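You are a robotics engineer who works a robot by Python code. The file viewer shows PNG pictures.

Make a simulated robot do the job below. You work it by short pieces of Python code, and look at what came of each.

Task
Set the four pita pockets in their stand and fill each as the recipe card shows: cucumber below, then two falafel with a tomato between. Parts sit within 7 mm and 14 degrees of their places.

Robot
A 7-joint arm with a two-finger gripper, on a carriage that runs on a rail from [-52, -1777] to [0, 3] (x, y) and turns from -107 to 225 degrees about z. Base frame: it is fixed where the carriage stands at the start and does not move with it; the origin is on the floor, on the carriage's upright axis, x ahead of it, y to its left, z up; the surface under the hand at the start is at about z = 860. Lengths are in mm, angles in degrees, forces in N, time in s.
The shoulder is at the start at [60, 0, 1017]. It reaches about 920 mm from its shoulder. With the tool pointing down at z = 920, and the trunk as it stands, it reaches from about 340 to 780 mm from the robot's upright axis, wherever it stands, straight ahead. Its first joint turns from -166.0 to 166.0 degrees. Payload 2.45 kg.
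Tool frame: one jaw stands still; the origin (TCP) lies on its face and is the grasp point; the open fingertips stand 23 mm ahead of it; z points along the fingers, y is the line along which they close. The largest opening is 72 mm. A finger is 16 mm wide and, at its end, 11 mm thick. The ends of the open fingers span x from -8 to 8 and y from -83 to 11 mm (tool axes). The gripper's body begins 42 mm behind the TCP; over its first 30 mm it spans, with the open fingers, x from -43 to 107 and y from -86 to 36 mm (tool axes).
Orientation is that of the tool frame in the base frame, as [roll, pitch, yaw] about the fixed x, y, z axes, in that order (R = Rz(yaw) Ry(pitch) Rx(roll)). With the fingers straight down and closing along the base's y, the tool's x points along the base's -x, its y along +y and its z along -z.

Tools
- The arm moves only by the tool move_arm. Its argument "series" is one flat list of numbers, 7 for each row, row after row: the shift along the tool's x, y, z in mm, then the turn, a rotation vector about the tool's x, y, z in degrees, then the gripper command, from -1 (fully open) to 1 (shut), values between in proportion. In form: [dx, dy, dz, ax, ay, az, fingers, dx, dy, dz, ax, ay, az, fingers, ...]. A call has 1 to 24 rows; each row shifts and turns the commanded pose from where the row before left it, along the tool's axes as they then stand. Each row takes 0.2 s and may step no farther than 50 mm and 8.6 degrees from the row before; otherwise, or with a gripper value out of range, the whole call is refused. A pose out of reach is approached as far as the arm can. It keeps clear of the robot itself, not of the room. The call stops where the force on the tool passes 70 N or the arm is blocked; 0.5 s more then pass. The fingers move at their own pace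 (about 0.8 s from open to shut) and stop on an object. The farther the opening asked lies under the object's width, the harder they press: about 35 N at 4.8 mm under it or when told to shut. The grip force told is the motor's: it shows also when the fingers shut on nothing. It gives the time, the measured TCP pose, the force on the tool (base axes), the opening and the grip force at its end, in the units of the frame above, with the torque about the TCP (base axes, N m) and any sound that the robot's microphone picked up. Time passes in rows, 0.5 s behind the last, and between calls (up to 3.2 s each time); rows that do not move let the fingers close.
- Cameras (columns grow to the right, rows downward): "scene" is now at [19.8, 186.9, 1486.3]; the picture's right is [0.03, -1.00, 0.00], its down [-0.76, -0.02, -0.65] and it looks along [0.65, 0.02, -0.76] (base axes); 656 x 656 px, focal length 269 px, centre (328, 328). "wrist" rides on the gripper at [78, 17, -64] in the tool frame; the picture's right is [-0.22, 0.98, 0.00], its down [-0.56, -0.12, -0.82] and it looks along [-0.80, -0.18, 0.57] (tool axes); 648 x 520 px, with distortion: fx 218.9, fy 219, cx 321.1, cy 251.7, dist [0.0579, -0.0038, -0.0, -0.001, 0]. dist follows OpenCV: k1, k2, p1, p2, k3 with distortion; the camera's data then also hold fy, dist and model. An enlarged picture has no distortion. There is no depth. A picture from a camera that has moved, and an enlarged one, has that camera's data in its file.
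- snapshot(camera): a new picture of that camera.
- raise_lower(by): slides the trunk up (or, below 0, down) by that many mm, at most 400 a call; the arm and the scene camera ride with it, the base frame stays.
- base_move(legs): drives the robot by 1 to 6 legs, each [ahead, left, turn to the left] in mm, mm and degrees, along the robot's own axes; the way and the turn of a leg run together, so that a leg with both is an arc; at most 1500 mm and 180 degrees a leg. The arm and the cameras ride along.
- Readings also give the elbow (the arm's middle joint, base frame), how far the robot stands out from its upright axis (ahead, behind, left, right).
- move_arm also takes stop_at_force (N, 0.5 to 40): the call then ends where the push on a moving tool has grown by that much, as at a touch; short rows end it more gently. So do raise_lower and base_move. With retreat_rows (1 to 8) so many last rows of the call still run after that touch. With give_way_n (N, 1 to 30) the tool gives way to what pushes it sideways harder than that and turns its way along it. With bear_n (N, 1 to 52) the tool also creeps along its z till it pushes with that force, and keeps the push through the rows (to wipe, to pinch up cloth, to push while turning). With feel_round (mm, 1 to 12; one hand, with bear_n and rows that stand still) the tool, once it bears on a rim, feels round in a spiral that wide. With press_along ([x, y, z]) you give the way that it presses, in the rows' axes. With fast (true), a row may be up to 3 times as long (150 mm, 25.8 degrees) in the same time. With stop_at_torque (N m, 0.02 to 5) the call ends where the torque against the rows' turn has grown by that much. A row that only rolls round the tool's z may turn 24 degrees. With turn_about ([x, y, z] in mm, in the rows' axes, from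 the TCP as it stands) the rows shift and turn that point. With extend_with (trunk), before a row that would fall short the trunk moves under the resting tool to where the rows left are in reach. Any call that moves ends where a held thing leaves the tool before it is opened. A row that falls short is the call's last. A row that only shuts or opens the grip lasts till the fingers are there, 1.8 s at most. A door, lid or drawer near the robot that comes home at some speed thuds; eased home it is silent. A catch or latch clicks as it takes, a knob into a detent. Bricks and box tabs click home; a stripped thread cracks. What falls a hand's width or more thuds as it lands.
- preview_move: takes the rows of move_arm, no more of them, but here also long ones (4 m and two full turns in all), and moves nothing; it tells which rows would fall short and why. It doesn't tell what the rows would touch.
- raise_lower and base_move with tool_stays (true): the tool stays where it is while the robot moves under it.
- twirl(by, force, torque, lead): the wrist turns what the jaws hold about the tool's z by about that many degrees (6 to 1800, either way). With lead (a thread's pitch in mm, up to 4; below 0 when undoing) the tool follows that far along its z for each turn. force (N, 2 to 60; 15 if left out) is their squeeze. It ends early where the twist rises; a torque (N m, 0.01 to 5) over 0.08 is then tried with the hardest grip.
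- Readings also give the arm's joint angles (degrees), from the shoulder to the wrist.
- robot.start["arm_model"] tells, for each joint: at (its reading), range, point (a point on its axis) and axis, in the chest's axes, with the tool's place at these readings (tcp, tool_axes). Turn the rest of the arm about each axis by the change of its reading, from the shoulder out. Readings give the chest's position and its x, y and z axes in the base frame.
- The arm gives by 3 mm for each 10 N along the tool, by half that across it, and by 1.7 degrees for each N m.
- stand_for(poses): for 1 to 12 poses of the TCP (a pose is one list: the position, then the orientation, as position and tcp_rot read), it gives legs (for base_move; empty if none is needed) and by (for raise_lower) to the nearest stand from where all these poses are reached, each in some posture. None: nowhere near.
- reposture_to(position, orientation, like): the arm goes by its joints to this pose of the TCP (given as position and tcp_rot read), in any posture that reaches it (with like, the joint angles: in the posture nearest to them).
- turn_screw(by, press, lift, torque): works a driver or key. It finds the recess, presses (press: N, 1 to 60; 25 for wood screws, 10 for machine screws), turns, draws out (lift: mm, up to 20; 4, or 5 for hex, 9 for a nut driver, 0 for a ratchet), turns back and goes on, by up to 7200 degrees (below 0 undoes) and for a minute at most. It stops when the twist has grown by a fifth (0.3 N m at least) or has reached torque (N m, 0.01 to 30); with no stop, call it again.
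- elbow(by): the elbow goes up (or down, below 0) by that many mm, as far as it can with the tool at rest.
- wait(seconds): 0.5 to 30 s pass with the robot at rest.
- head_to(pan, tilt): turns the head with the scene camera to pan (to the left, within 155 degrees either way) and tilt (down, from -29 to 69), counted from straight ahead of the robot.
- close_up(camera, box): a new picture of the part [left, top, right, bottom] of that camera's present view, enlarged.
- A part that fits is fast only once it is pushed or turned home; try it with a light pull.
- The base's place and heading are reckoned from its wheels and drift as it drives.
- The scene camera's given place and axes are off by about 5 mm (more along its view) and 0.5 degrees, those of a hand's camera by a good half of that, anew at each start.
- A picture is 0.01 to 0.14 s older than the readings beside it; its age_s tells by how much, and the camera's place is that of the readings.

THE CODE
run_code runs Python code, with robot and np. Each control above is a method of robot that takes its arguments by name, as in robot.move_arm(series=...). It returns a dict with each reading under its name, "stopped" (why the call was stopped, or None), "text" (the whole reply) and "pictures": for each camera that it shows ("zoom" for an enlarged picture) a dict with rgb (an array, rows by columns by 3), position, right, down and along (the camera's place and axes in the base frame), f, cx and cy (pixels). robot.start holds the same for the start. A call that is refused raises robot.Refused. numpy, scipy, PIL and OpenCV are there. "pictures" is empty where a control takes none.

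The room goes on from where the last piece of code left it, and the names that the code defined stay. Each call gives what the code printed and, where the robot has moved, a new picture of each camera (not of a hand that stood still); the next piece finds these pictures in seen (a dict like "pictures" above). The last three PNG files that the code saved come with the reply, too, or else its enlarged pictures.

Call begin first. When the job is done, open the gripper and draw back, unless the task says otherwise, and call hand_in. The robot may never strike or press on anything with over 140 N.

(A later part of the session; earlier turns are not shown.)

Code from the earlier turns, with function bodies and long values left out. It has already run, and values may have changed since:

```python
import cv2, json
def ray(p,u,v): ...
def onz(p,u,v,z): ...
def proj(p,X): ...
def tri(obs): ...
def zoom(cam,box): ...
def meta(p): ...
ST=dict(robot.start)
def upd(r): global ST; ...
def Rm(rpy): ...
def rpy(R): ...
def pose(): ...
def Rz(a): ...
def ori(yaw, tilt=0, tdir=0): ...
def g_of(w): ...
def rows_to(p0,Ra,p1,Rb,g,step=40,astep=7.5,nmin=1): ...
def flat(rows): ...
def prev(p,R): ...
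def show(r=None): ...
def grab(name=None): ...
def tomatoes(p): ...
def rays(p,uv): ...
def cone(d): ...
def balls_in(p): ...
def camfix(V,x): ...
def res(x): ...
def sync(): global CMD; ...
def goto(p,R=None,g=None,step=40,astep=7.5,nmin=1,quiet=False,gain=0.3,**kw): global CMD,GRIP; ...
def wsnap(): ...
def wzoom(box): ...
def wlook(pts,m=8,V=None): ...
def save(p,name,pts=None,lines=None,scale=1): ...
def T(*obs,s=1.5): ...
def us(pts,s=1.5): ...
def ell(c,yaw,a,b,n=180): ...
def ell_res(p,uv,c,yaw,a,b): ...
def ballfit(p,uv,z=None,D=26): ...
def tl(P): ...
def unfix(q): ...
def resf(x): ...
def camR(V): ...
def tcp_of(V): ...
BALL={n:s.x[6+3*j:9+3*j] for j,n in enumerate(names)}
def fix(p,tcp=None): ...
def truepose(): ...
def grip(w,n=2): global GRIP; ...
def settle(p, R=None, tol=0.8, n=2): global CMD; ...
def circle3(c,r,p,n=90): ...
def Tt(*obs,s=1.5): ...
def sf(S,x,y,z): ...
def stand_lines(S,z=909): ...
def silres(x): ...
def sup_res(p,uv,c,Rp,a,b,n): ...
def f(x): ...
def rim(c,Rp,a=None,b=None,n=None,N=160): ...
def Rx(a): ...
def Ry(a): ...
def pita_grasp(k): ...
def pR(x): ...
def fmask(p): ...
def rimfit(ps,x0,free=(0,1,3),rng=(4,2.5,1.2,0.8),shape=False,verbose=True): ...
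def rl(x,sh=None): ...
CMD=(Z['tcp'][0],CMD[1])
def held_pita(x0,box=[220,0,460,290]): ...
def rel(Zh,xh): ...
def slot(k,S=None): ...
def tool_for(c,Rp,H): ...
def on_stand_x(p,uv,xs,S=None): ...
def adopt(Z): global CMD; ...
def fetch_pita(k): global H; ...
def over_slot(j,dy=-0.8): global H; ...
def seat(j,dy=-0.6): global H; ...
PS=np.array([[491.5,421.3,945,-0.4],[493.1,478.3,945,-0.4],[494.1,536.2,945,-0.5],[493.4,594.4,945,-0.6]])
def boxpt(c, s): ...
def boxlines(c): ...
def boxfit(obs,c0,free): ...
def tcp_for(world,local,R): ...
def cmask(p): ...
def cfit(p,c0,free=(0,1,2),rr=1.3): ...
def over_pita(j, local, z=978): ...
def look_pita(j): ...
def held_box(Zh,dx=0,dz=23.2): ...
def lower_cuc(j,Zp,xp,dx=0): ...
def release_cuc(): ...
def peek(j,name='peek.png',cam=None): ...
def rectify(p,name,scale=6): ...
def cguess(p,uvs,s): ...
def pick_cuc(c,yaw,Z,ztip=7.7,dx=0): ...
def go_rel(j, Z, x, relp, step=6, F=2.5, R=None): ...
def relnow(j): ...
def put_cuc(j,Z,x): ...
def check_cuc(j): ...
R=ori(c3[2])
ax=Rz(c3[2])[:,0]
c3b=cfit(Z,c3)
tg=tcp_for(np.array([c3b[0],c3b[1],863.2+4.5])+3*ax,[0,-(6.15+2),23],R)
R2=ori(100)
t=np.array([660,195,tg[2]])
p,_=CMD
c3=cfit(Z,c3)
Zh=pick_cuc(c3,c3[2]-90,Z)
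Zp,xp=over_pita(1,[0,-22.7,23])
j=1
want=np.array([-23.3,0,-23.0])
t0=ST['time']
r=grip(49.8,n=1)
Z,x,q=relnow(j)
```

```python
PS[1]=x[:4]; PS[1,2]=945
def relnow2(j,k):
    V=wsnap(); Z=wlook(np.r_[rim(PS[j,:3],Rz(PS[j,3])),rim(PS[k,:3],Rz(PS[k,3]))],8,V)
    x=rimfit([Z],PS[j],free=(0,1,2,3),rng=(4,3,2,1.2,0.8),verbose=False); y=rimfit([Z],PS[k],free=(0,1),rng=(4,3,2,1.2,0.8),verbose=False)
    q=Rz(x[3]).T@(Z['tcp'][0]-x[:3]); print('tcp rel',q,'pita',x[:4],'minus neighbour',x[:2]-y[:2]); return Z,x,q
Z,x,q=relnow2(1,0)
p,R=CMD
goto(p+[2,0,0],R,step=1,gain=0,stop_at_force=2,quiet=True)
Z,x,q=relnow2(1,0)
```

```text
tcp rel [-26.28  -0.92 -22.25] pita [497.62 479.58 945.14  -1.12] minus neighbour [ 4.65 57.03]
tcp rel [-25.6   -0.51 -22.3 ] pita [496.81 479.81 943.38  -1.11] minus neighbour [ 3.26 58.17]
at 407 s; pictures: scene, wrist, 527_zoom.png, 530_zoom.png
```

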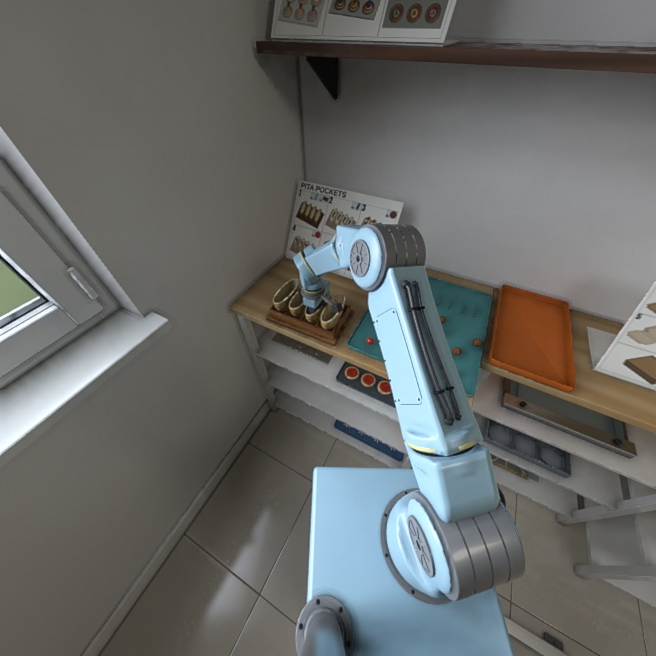

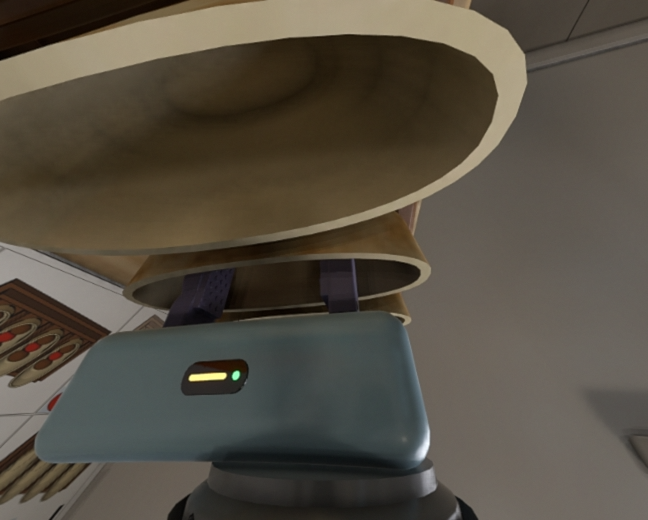

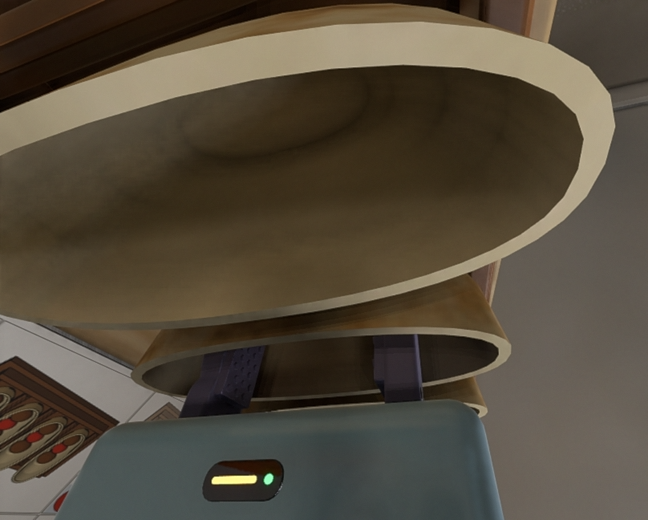

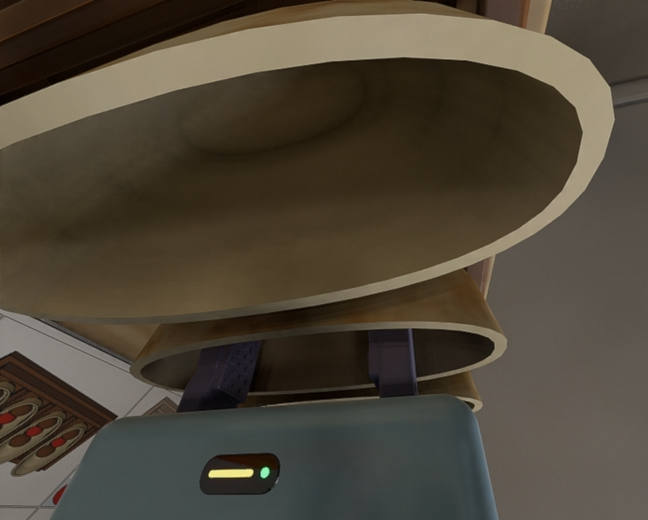

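```python
def look2(j,k):
    V=wsnap(); Z=wlook(rim(PS[j,:3],Rz(PS[j,3])),10,V)
    x=rimfit([Z],PS[j],free=(0,1,2,3),rng=(4,3,2,1.2,0.8),verbose=False)
    q=Rz(x[3]).T@(Z['tcp'][0]-x[:3]); print('cmd',CMD[0],'tcp rel',q,'pita',x[:4],'F',ST['wrist_force']); return Z,x,q
p,R=CMD
for d in (-2,-4,-6):
    goto(p+[d,0,0],R,step=1,gain=0,stop_at_force=2,quiet=True)
    Z,x,q=look2(1,0)
save(Z,'z.png',lines=rl(x))
```

```text
cmd [469.54 479.12 922.98] tcp rel [-26.43  -0.05 -22.6 ] pita [496.47 479.77 944.91  -1.02] F [-0.2, 0.5, -0.5]
cmd [467.54 479.12 922.98] tcp rel [-27.65  -0.39 -22.43] pita [495.21 478.97 944.56  -0.94] F [0.1, -0.1, 0.0]
cmd [465.54 479.12 922.98] tcp rel [-30.14  -0.51 -22.25] pita [496.14 478.41 945.63  -1.09] F [0.5, 0.3, 0.9]
at 410 s; pictures: scene, wrist, z.png
```

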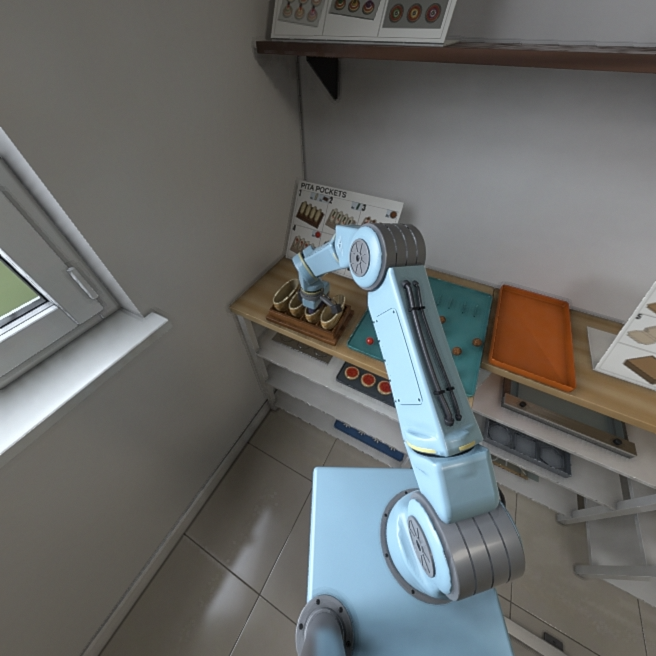

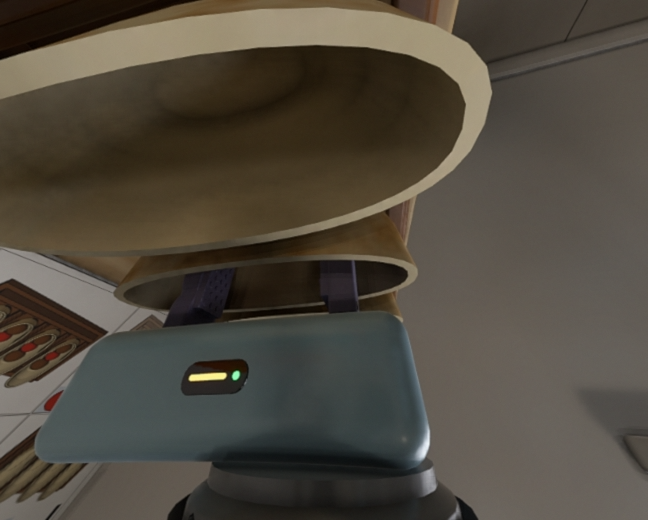

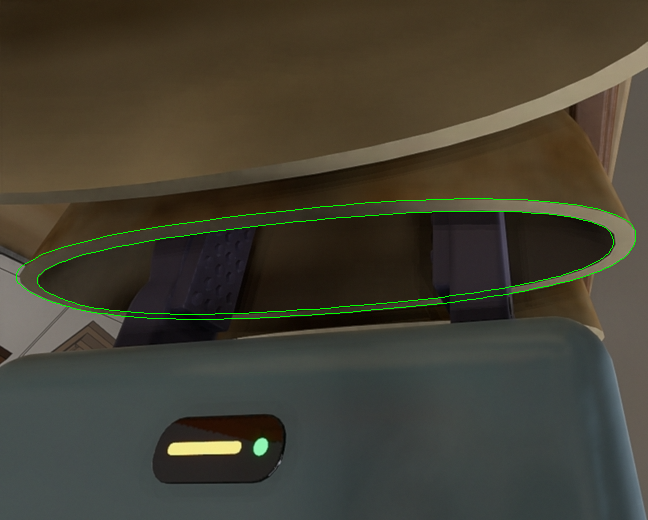

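```python
for d in (-8,-10,-12):
    goto(p+[d,0,0],R,step=1,gain=0,stop_at_force=2,quiet=True)
    Z,x,q=look2(1,0)
    if x[0]<494.5: break
save(Z,'z.png',lines=rl(x))
s_=zoom('scene',[295,275,345,335])
```

```text
cmd [463.54 479.12 922.98] tcp rel [-31.75  -0.32 -22.02] pita [496.34 479.76 944.2   -1.15] F [-0.2, -0.2, 0.0]
cmd [461.54 479.12 922.98] tcp rel [-34.2   -0.23 -22.63] pita [495.24 479.75 945.14  -0.49] F [0.3, -0.1, -0.5]
cmd [459.54 479.12 922.98] tcp rel [-35.53   3.69 -24.42] pita [495.88 476.54 948.06   0.65] F [0.3, 0.6, 0.2]
at 412 s; pictures: scene, wrist, z.png
```

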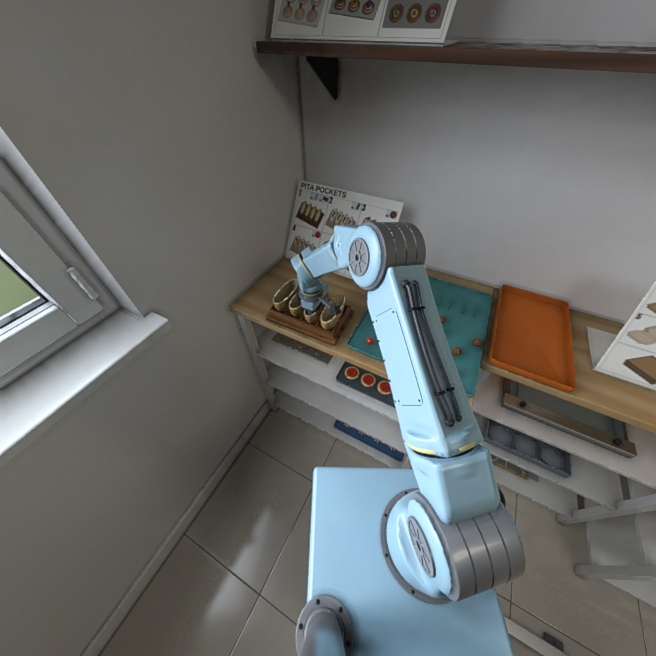

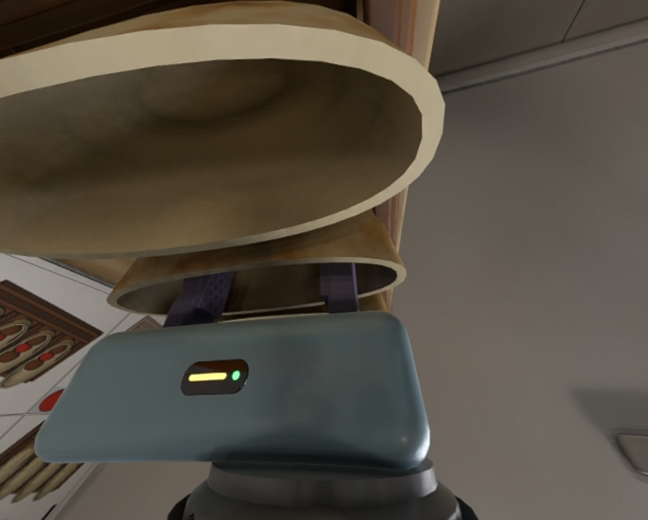

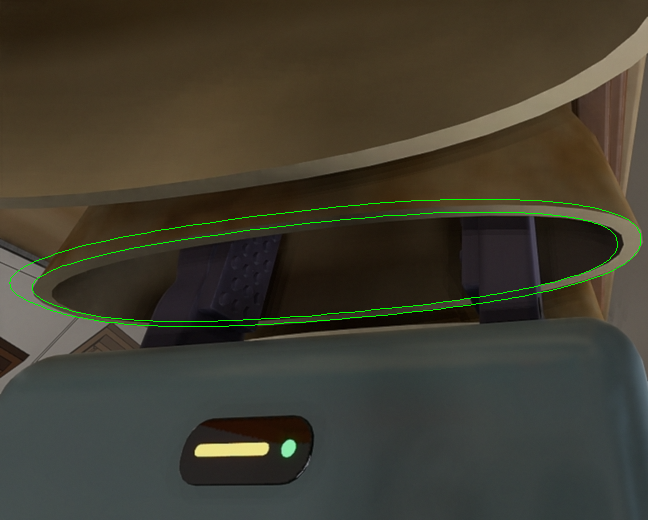

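```python
goto(p+[-8,0,0],R,step=1,gain=0,stop_at_force=2,quiet=True)
PS[1,:2]=[494,479.3]
Z,x,q=look2(1,0)
goto(p+[-7,0,15],R,step=4,gain=0,quiet=True)
goto([p[0]-7,p[1],1000],R,step=15,gain=0.15,quiet=True)
xk=check_cuc(1)
V=wsnap(); Zw=wzoom([200,0,560,290])
xs=[rimfit([Zw],PS[j],free=(0,1,2,3),rng=(4,3,2,1.2,0.8)) for j in (0,1,2)]
```

```text
cmd [463.54 479.12 922.98] tcp rel [-30.82  -1.42 -21.79] pita [495.2  478.93 945.49  -1.25] F [0.8, -0.4, -0.1]
rim [495.09 479.26 945.74  -0.97   0.     0.  ] n 254 mad 0.09 
cuc [496.1  479.76  -1.77  46.    12.3   12.3  884.74] res px 2.0
cucumber rel. pita [1.02 0.5 ] pita [495.09 479.26] was [494.  479.3]
rim [492.2  421.89 945.76  -0.46   0.     0.  ] n 240 mad 0.08 
rim [495.13 479.25 945.8   -0.98   0.     0.  ] n 252 mad 0.07 
rim [498.7  537.78 945.39  -0.6    0.     0.  ] n 299 mad 0.1
at 419 s; pictures: scene, wrist, peek1.png
```

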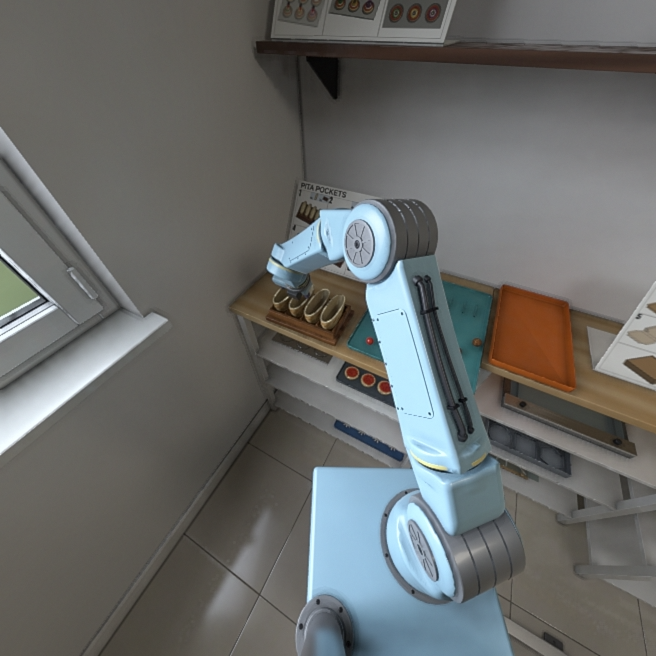

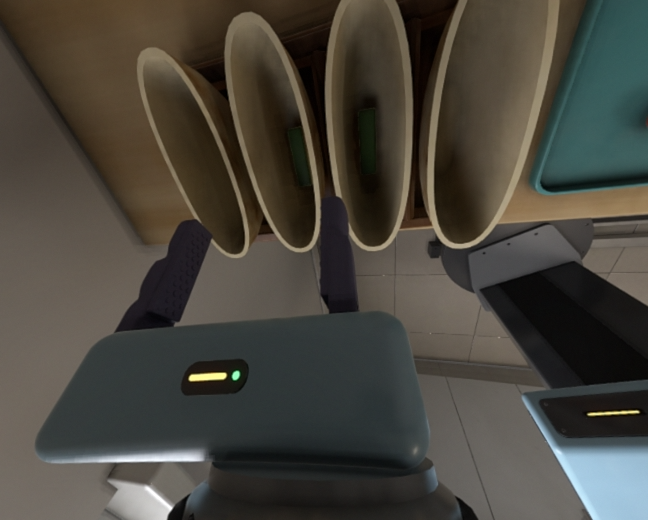

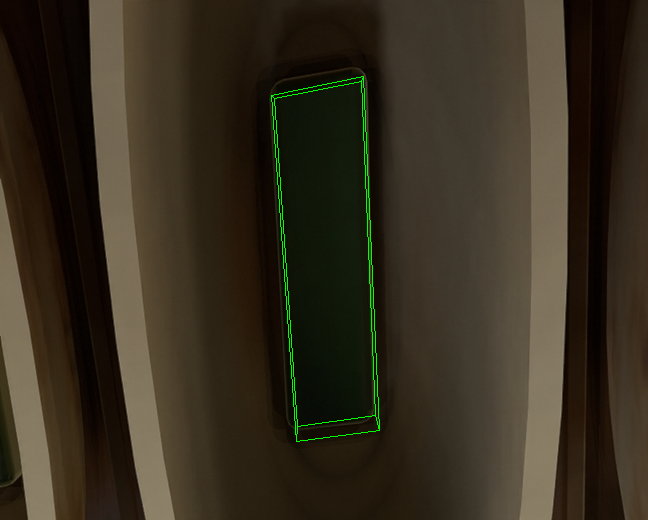

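```python
PS[1]=[494.7,478.9,945,-0.9]
goto([500,420,1030],ori(120,10,30),gain=0.15,quiet=True,g=g_of(54))
goto([500,250,1010],ori(50),gain=0.15,quiet=True)
c4=np.array([402,42,90,46,12.3,12.3,860])
goto([450,90,980],ori(0),gain=0.15,quiet=True)
goto([402,67,935],ori(0),gain=0.15)
Z=wlook(np.concatenate(boxlines(c4)),30); c4=cfit(Z,c4); cfit(Z,c4,(0,1,2,6)); save(Z,'z.png',lines=boxlines(c4),scale=1.2)
```

```text
at [402.7  66.1 937.8] err [ 0.7 -0.9  2.8] aerr [-0.2 -0.3  0.4] F [-0.5, -0.3, 0.3] w 54.0 gf 0.1 stop None J [ 15  27  -4 136   2  19  -5]
cuc [399.23  39.69  83.52  46.    12.3   12.3  860.  ] res px 1.0
cuc [399.96  39.27  83.38  46.    12.3   12.3  858.67] res px 0.7
at 426 s; pictures: scene, wrist, z.png
```

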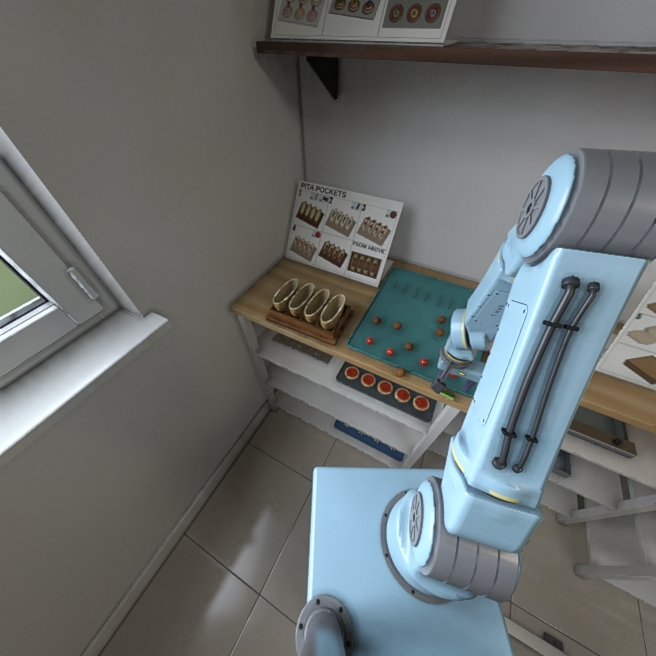

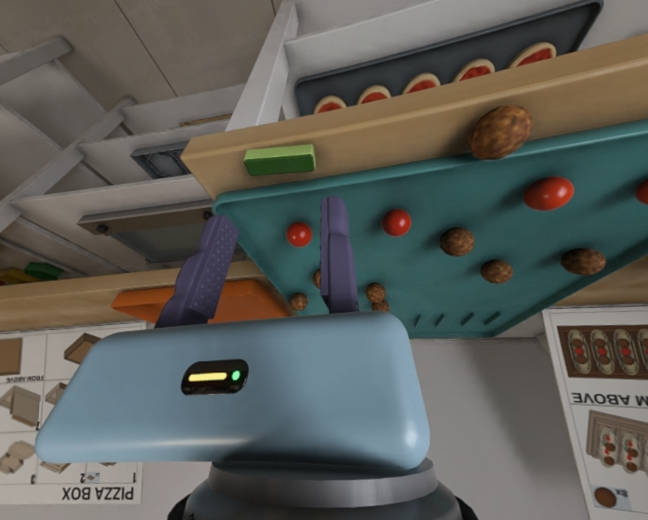

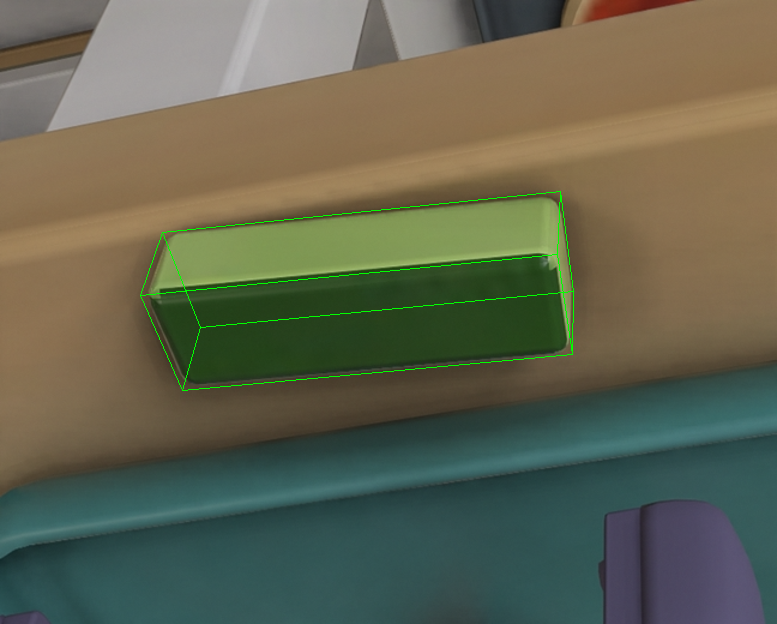

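```python
e=onz(Z,*us((777,367),1.2),861); print(e); assert e[0]>414
c4=np.array([399.7,39.4,83.45,46,12.3,12.3,859.3])
Zh=pick_cuc(c4,c4[2]-90,Z,ztip=7.5)
save(Zh,'h.png',lines=boxlines(held_box(Zh,0,24.5)),scale=1.0)
p,R=CMD
goto([450,100,985],R,step=25,gain=0.15,quiet=True)
Zp,xp=over_pita(0,[0,-22.7,23])
```

```text
[422.93  84.36 861.  ]
at [401.2  62.5 904.7] err [-1.33 -1.54 -1.1 ] aerr [-0.02 -0.2  -0.05] F [-0.7, 0.6, -0.3] w 54.0 gf 0.1 stop None J [ 16  32  -4 137   7  13   0]
at [401.   63.2 887.9] err [-1.53 -0.84 -1.9 ] aerr [-0.12 -0.19 -0.15] F [-0.3, -0.5, 0.4] w 54.0 gf 0.0 stop None J [ 16  35  -3 137   8  10   0]
grip ask 48 -> 47.8 gf 0.1 F [0.7, -0.4, 0.3] None
grip ask 43 -> 45.2 gf 15.9 F [0.1, -0.6, -0.2] None
at [400.6  62.1 918.2] err [-1.93 -1.94 -1.6 ] aerr [-0.12 -0.19 -0.15] F [0.6, -0.9, 0.0] w 45.2 gf 16.1 stop None J [ 15  30  -5 137   6  15  -1]
at [ 447.    98.  1001.4] err [-2.85 -1.55  1.4 ] aerr [-0.11 -0.24 -0.11] F [0.1, -0.4, 0.7] w 45.2 gf 15.3 stop None J [  6  23 -10 124  -3  38   1]
at [467.8 422.8 977.7] err [-1.    1.34 -0.3 ] aerr [ 0.3 -0.  -0.1] F [-0.9, -0.2, 0.2] w 45.2 gf 16.0 stop None J [ -9  44  15  89 -29  58 -51]
rim [493.23 422.08 944.91  -0.62   0.     0.  ] n 228 mad 0.13
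at 439 s; pictures: scene, wrist, h.png, pita.png
```

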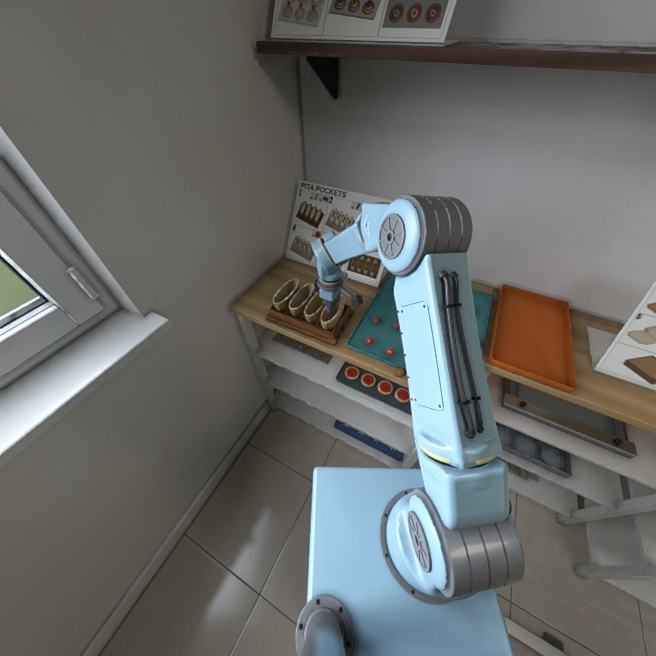

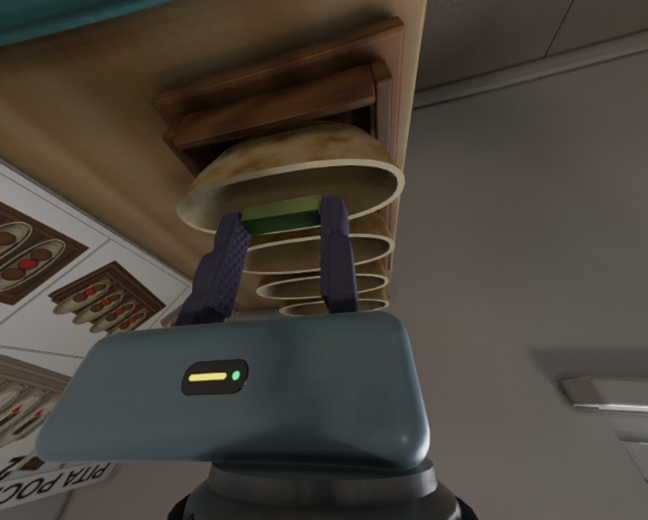

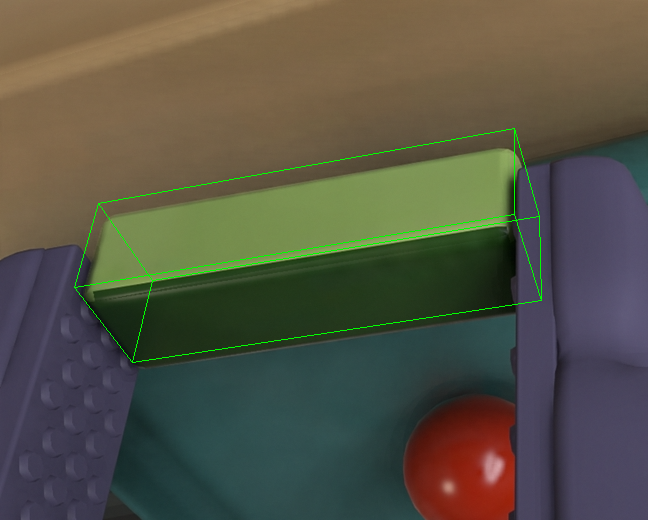

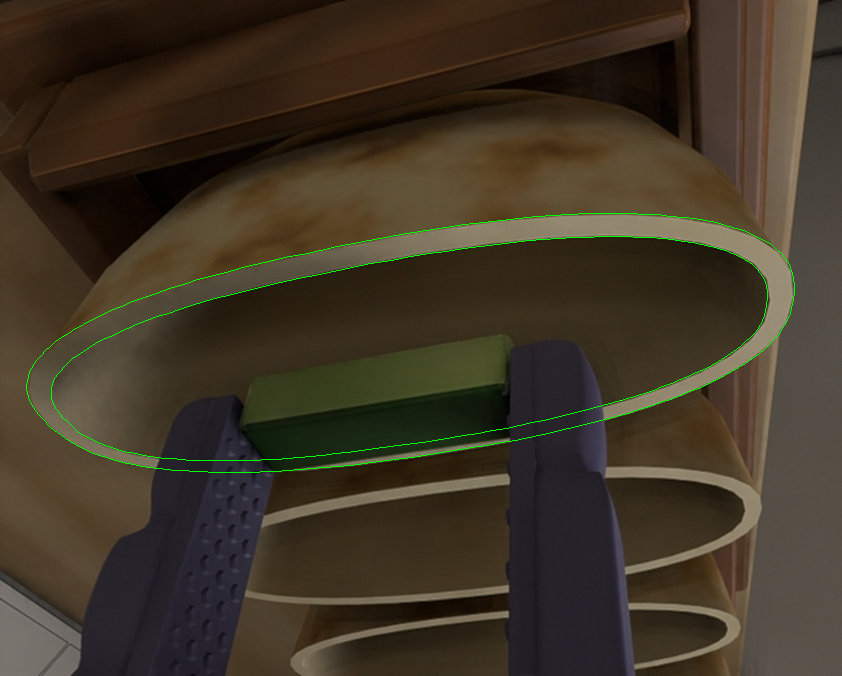

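```python
j=0; want=np.array([-23.2,0.3,-22.0])
r=go_rel(j,Zp,xp,want+[0,0,8],step=8,F=3); assert not r['stopped']
Z,x,q=relnow(j)
r=go_rel(j,Z,x,want,step=2,F=2)
Z,x,q=relnow(j)
if np.linalg.norm(q-want)>1.1 and not r['stopped']:
    r=go_rel(j,Z,x,want,step=1,F=2); Z,x,q=relnow(j)
r=grip(48.8,n=1)
Z,x,q=relnow(j)
p,R=CMD
goto(p+[-3,0,2],R,quiet=True,gain=0)
goto(p+[-4,0,15],R,step=4,gain=0,quiet=True)
goto([p[0]-4,p[1],1000],R,step=15,gain=0.15,quiet=True)
PS[0,:2]=[493.5,421.7]
xk=check_cuc(0)
```

```text
rim [492.39 420.55 945.81  -1.02   0.     0.  ] n 69 mad 0.18 
   tcp rel [-21.92   2.73 -14.82]
rim [492.12 423.69 943.47  -0.84   0.     0.  ] n 209 mad 0.11 
   tcp rel [-23.72  -3.23 -21.98]
rim [492.44 423.66 945.11  -0.58   0.     0.  ] n 207 mad 0.11 
   tcp rel [-22.92  -0.11 -22.14]
grip ask 48.8 -> 49.2 gf 0.1 F [0.9, 0.0, -0.5] None
rim [492.28 423.27 944.93  -0.78   0.     0.  ] n 212 mad 0.14 
   tcp rel [-22.78   0.2  -22.07]
rim [492.57 422.31 944.88  -0.51   0.     0.  ] n 262 mad 0.08 
cuc [494.12 422.67  -2.03  46.    12.3   12.3  883.88] res px 1.6
cucumber rel. pita [1.55 0.37] pita [492.57 422.31] was [493.5 421.7]
at 451 s; pictures: scene, wrist, pita.png, peek0.png
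```

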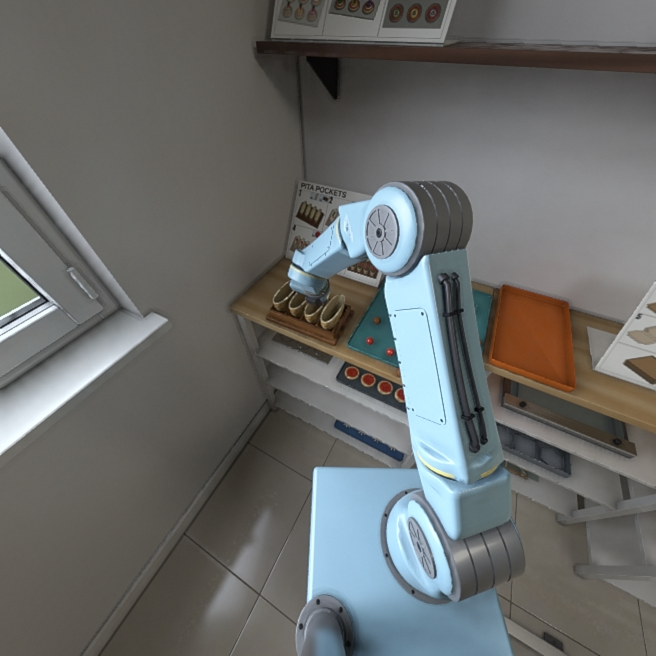

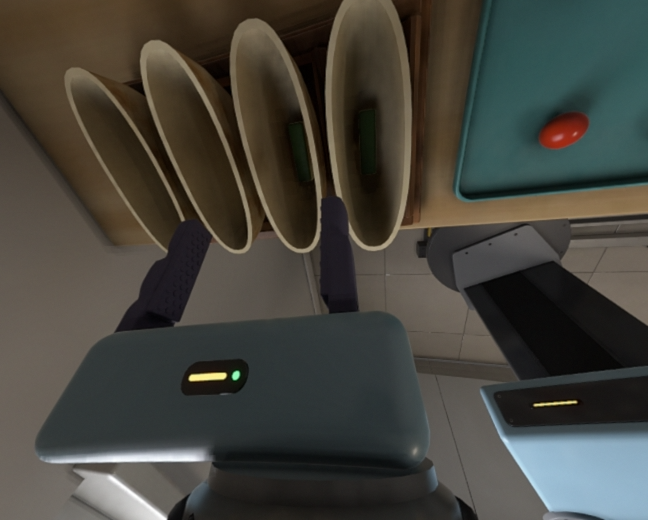

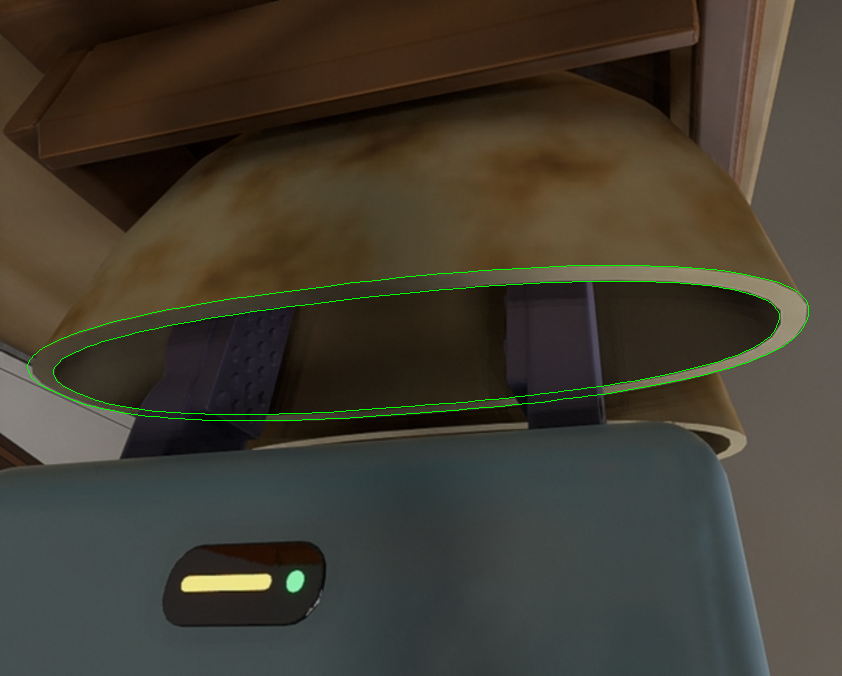

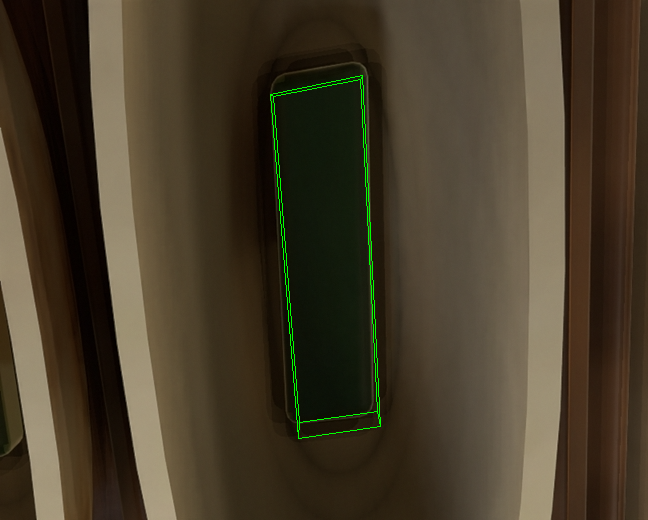

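```python
PS[0]=[492.5,422.2,945,-0.6]
BALL['f8']=np.array([573.3,227.3,876]); BALL['f7']=np.array([408,172,872.5])
def ball_in_zoom(Z,guess,D,zc=None,thr=0.02):
    a=cv2.GaussianBlur(Z['rgb'].astype(np.float32),(0,0),1.2)
    m=((a[...,0]-a[...,1])/(a.sum(2)+10)>thr).astype(np.uint8)
    m=cv2.morphologyEx(m,cv2.MORPH_OPEN,np.ones((5,5)))
    n,lab,st,c=cv2.connectedComponentsWithStats(m); uv=proj(Z,guess)[0]
    i=1+np.argmin(np.linalg.norm(c[1:]-uv,axis=1)+1e4*(st[1:,4]<3000))
    cs,_=cv2.findContours((lab==i).astype(np.uint8),cv2.RETR_EXTERNAL,cv2.CHAIN_APPROX_NONE)
    d,am,q=cone(rays(Z,max(cs,key=len)[:,0])); o=np.array(Z['position'])
    X=o+d*((guess[2] if zc is None else zc)-o[2])/d[2]
    print('ball',X,'D',round(2*np.linalg.norm(X-o)*np.sin(am),2),'q',round(q,3)); return X,q
def hover_ball(n,yaw,D):
    R=ori(yaw); b=BALL[n]; p,Rc_=CMD
    t=tcp_for(b,[0,-(D/2+2),20],R)
    if p[2]<995: goto([p[0],p[1],1000],Rc_,step=25,gain=0.15,quiet=True)
    if p[1]>380: goto([530,340,1010],ori(yaw),gain=0.15,quiet=True,g=g_of(D+11))
    goto([t[0],t[1],985],R,gain=0.15,quiet=True,g=g_of(D+11))
    goto(t+[0,0,36],R,step=20,gain=0.15,quiet=True)
    V=wsnap(); return wlook(circle3(b,D/2+8,V),2,V)
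def grasp_ball(Z,b,yaw,D,zt=20,ask=None):
    R=ori(yaw); adopt(Z); t=tcp_for(b,[0,-(D/2+1.5),zt],R)
    r=goto(t,R,step=7,gain=0,stop_at_force=3,quiet=True); assert not r['stopped']
    r=grip(ask or D-3.5); assert r['grasp_force']>3
    goto(t+[0,0,40],R,step=12,gain=0.1,quiet=True)
    assert ST['width']>D-5 and ST['grasp_force']>3
    Zh=wzoom([255,165,345,255]); return Zh
def held_ball(Zh,D,w=None):
    # centre of the held ball in the tool frame (y is known from the opening)
    a=cv2.GaussianBlur(Zh['rgb'].astype(np.float32),(0,0),1.2)
    m=((a[...,0]-a[...,1])/(a.sum(2)+10)>0.035)&(a[...,0]>a[...,2]*1.15)
    m=cv2.morphologyEx(m.astype(np.uint8),cv2.MORPH_OPEN,np.ones((7,7)))
    n,lab,st,c=cv2.connectedComponentsWithStats(m); p,R=Zh['tcp']; uv=proj(Zh,p+R@[0,-12,20])[0]
    i=1+np.argmin(np.linalg.norm(c[1:]-uv,axis=1)+1e4*(st[1:,4]<5000))
    cs,_=cv2.findContours((lab==i).astype(np.uint8),cv2.RETR_EXTERNAL,cv2.CHAIN_APPROX_NONE)
    d,am,q=cone(rays(Zh,max(cs,key=len)[:,0])); o=R.T@(np.array(Zh['position'])-p); d=R.T@d
    X=o+d*(D/2/np.sin(am)); 
    # nearest point on the ray to the expected place
    e=np.array([0,-(w or ST['width'])/2,20]); Y=o+d*((e-o)@d)
    print('held by size',X,'nearest',Y,'q',round(q,3)); return X,Y
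Z=hover_ball('f5',90,26); b,q=ball_in_zoom(Z,BALL['f5'],26,876.3)
Zh=grasp_ball(Z,b,90,26); hb=held_ball(Zh,26); save(Zh,'h.png')
Zp,xp=over_pita(0,[0,-12-25,20],z=982)
```

```text
ball [564.63 295.8  876.3 ] D 26.85 q 0.013
grip ask 22.5 -> 23.6 gf 5.9 F [-0.1, 0.3, -0.4] None
held by size [17.18 -4.99 -3.01] nearest [ -3.35 -12.18  16.3 ] q 0.162
at [457.1 423.  983.8] err [1.6  0.41 1.8 ] aerr [-0.1  0.1 -0.2] F [-0.4, -0.3, -0.5] w 23.6 gf 6.2 stop None J [-10  42  15  90 -28  58 -50]
rim [491.87 423.41 945.01  -0.49   0.     0.  ] n 227 mad 0.13
at 464 s; pictures: scene, wrist, h.png, pita.png
```

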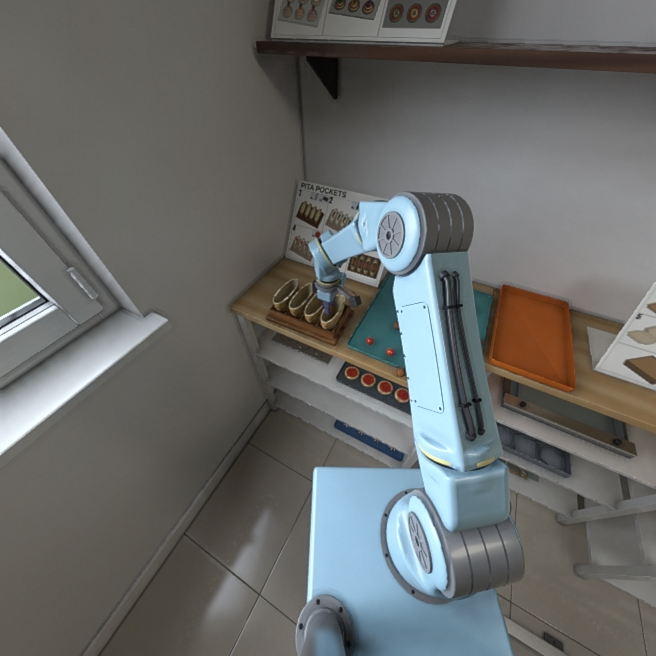

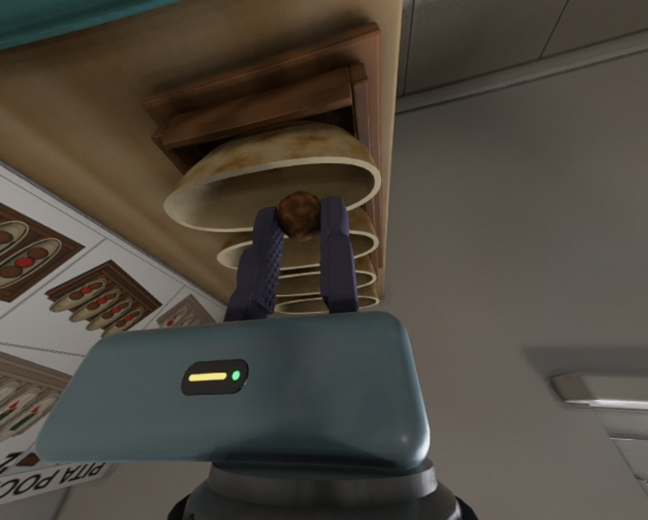

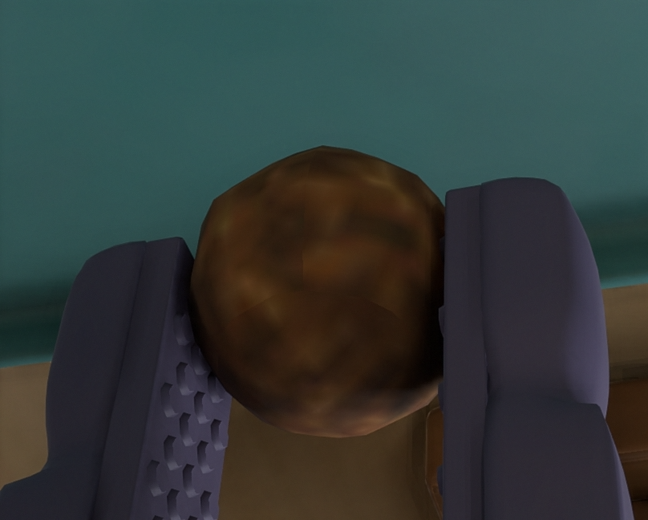

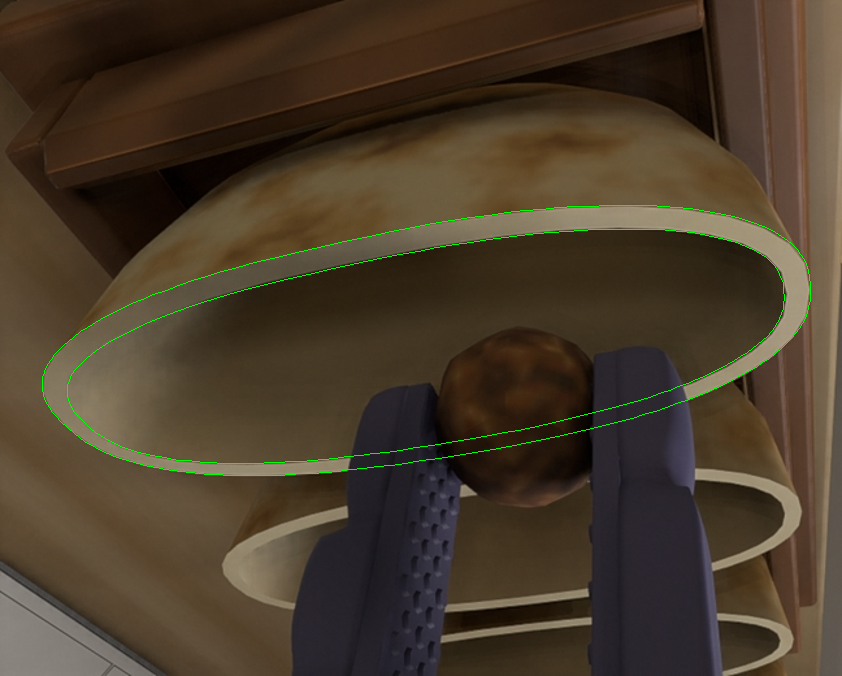

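```python
p,R=Zh['tcp']; print('expected px',proj(Zh,p+R@np.array([0,-11.8,20])), 'seen about (327,291)')
j=0; want=np.array([-24.5-11.8,0,-15.0])
r=go_rel(j,Zp,xp,want+[0,0,9],step=8,F=3); assert not r['stopped']
Z,x,q=relnow(j)
r=go_rel(j,Z,x,want+[0,0,3],step=2,F=2)
Z,x,q=relnow(j)
r=go_rel(j,Z,x,want+[0,0,-5],step=1,F=1.8)
Z,x,q=relnow(j)
```

```text
expected px [[332.83 294.97]] seen about (327,291)
rim [492.34 422.89 944.65  -0.81   0.     0.  ] n 246 mad 0.12 
   tcp rel [-37.22   0.09  -7.58]
rim [491.44 423.11 945.26  -0.68   0.     0.  ] n 245 mad 0.14 
   tcp rel [-36.2    0.34 -11.87]
at [454.5 422.9 929. ] err [-0.64 -0.64  3.74] aerr [-0.1   0.1  -0.12] F [-0.5, 0.2, 0.1] w 23.6 gf 6.4 stop stopped in row 7: the force on the tool changed by as much as was asked; the commanded pose now lies on the row's line, as far along as the tool got J [-11  47  14  92 -28  50 -46]
rim [491.65 423.21 944.17  -0.84   0.     0.  ] n 223 mad 0.11 
   tcp rel [-36.18   0.17 -15.61]
at 469 s; pictures: scene, wrist, pita.png
```

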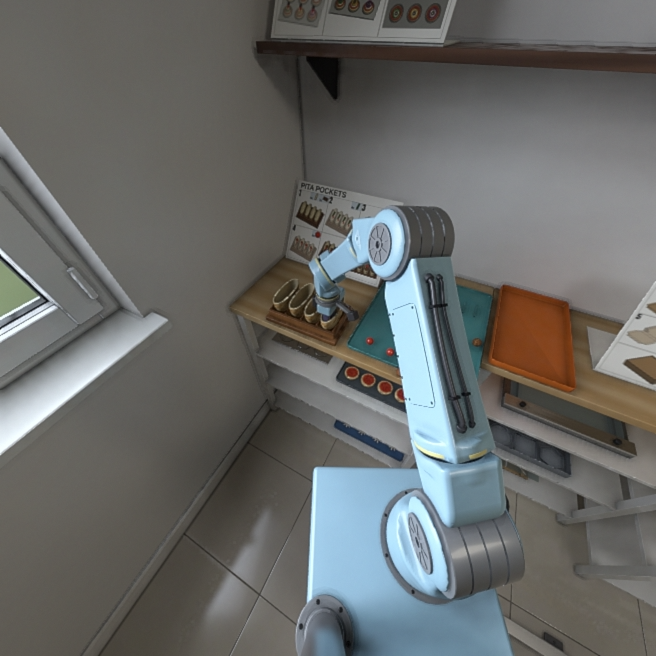

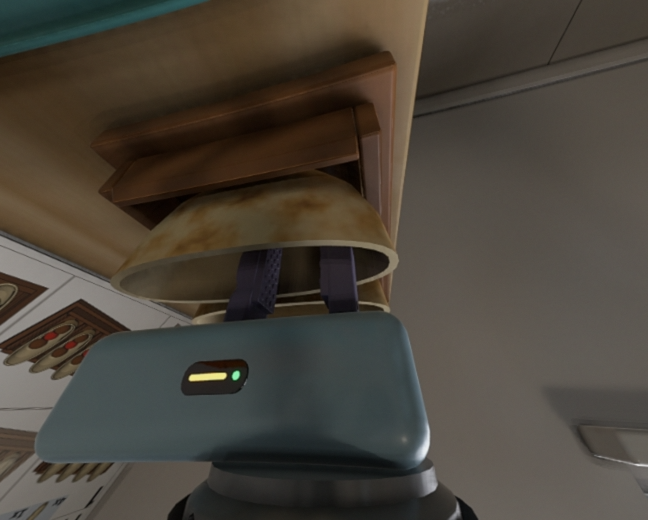

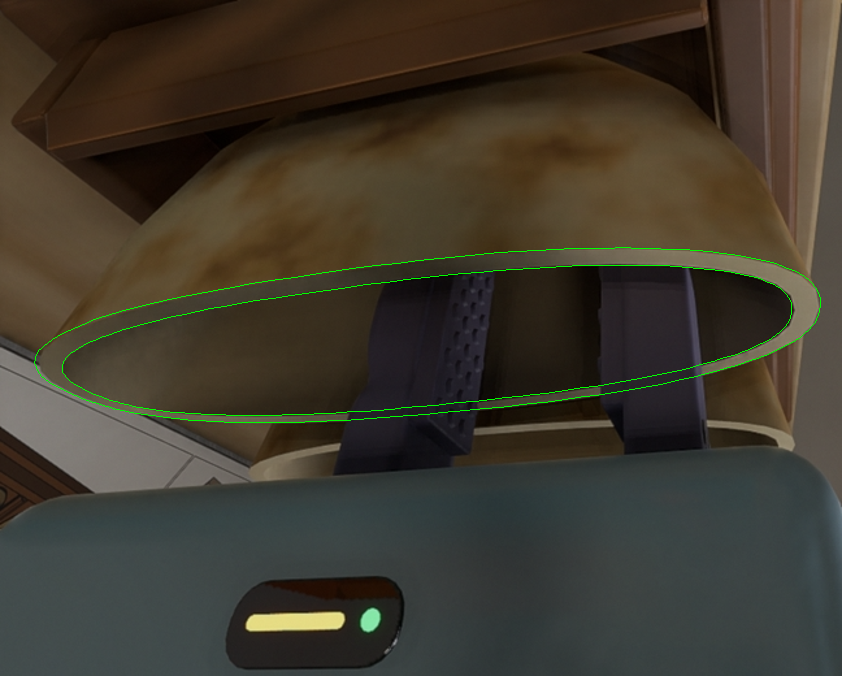

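```python
grip(28.5,n=1)
p,R=CMD
goto(p+[-0.7,0,8],R,step=2,gain=0,quiet=True)
goto([p[0]-0.7,p[1],1000],R,step=12,gain=0.15,quiet=True)
goto([p[0],p[1]-15,1015],ori(100,8,30),gain=0.15,quiet=True)
Zk,xk=peek(0)
def nomballs(x): return [x[:3]+Rz(x[3])@np.array(v) for v in [(-26.3,0,-35.1),(0,0,-36.8),(26.3,0,-35.1)]]
def inner_view(x,name):
    nb=nomballs(x)
    Z2=wlook(np.concatenate([circle3(b,22,Zk) for b in nb]),2)
    Zs=dict(Z2); Zs['rgb']=np.clip(255*(Z2['rgb']/255.)**0.65,0,255)
    save(Zs,name,lines=[circle3(b,r,Z2) for b,r in zip(nb,(13.3,11.8,13.3))],scale=1.5); return Z2
Z2=inner_view(xk,'in.png')
```

```text
grip ask 28.5 -> 28.3 gf 0.1 F [-0.2, -0.6, -0.4] None
rim [493.07 422.74 944.21  -0.38   0.     0.  ] n 268 mad 0.08
at 476 s; pictures: scene, wrist, in.png
```

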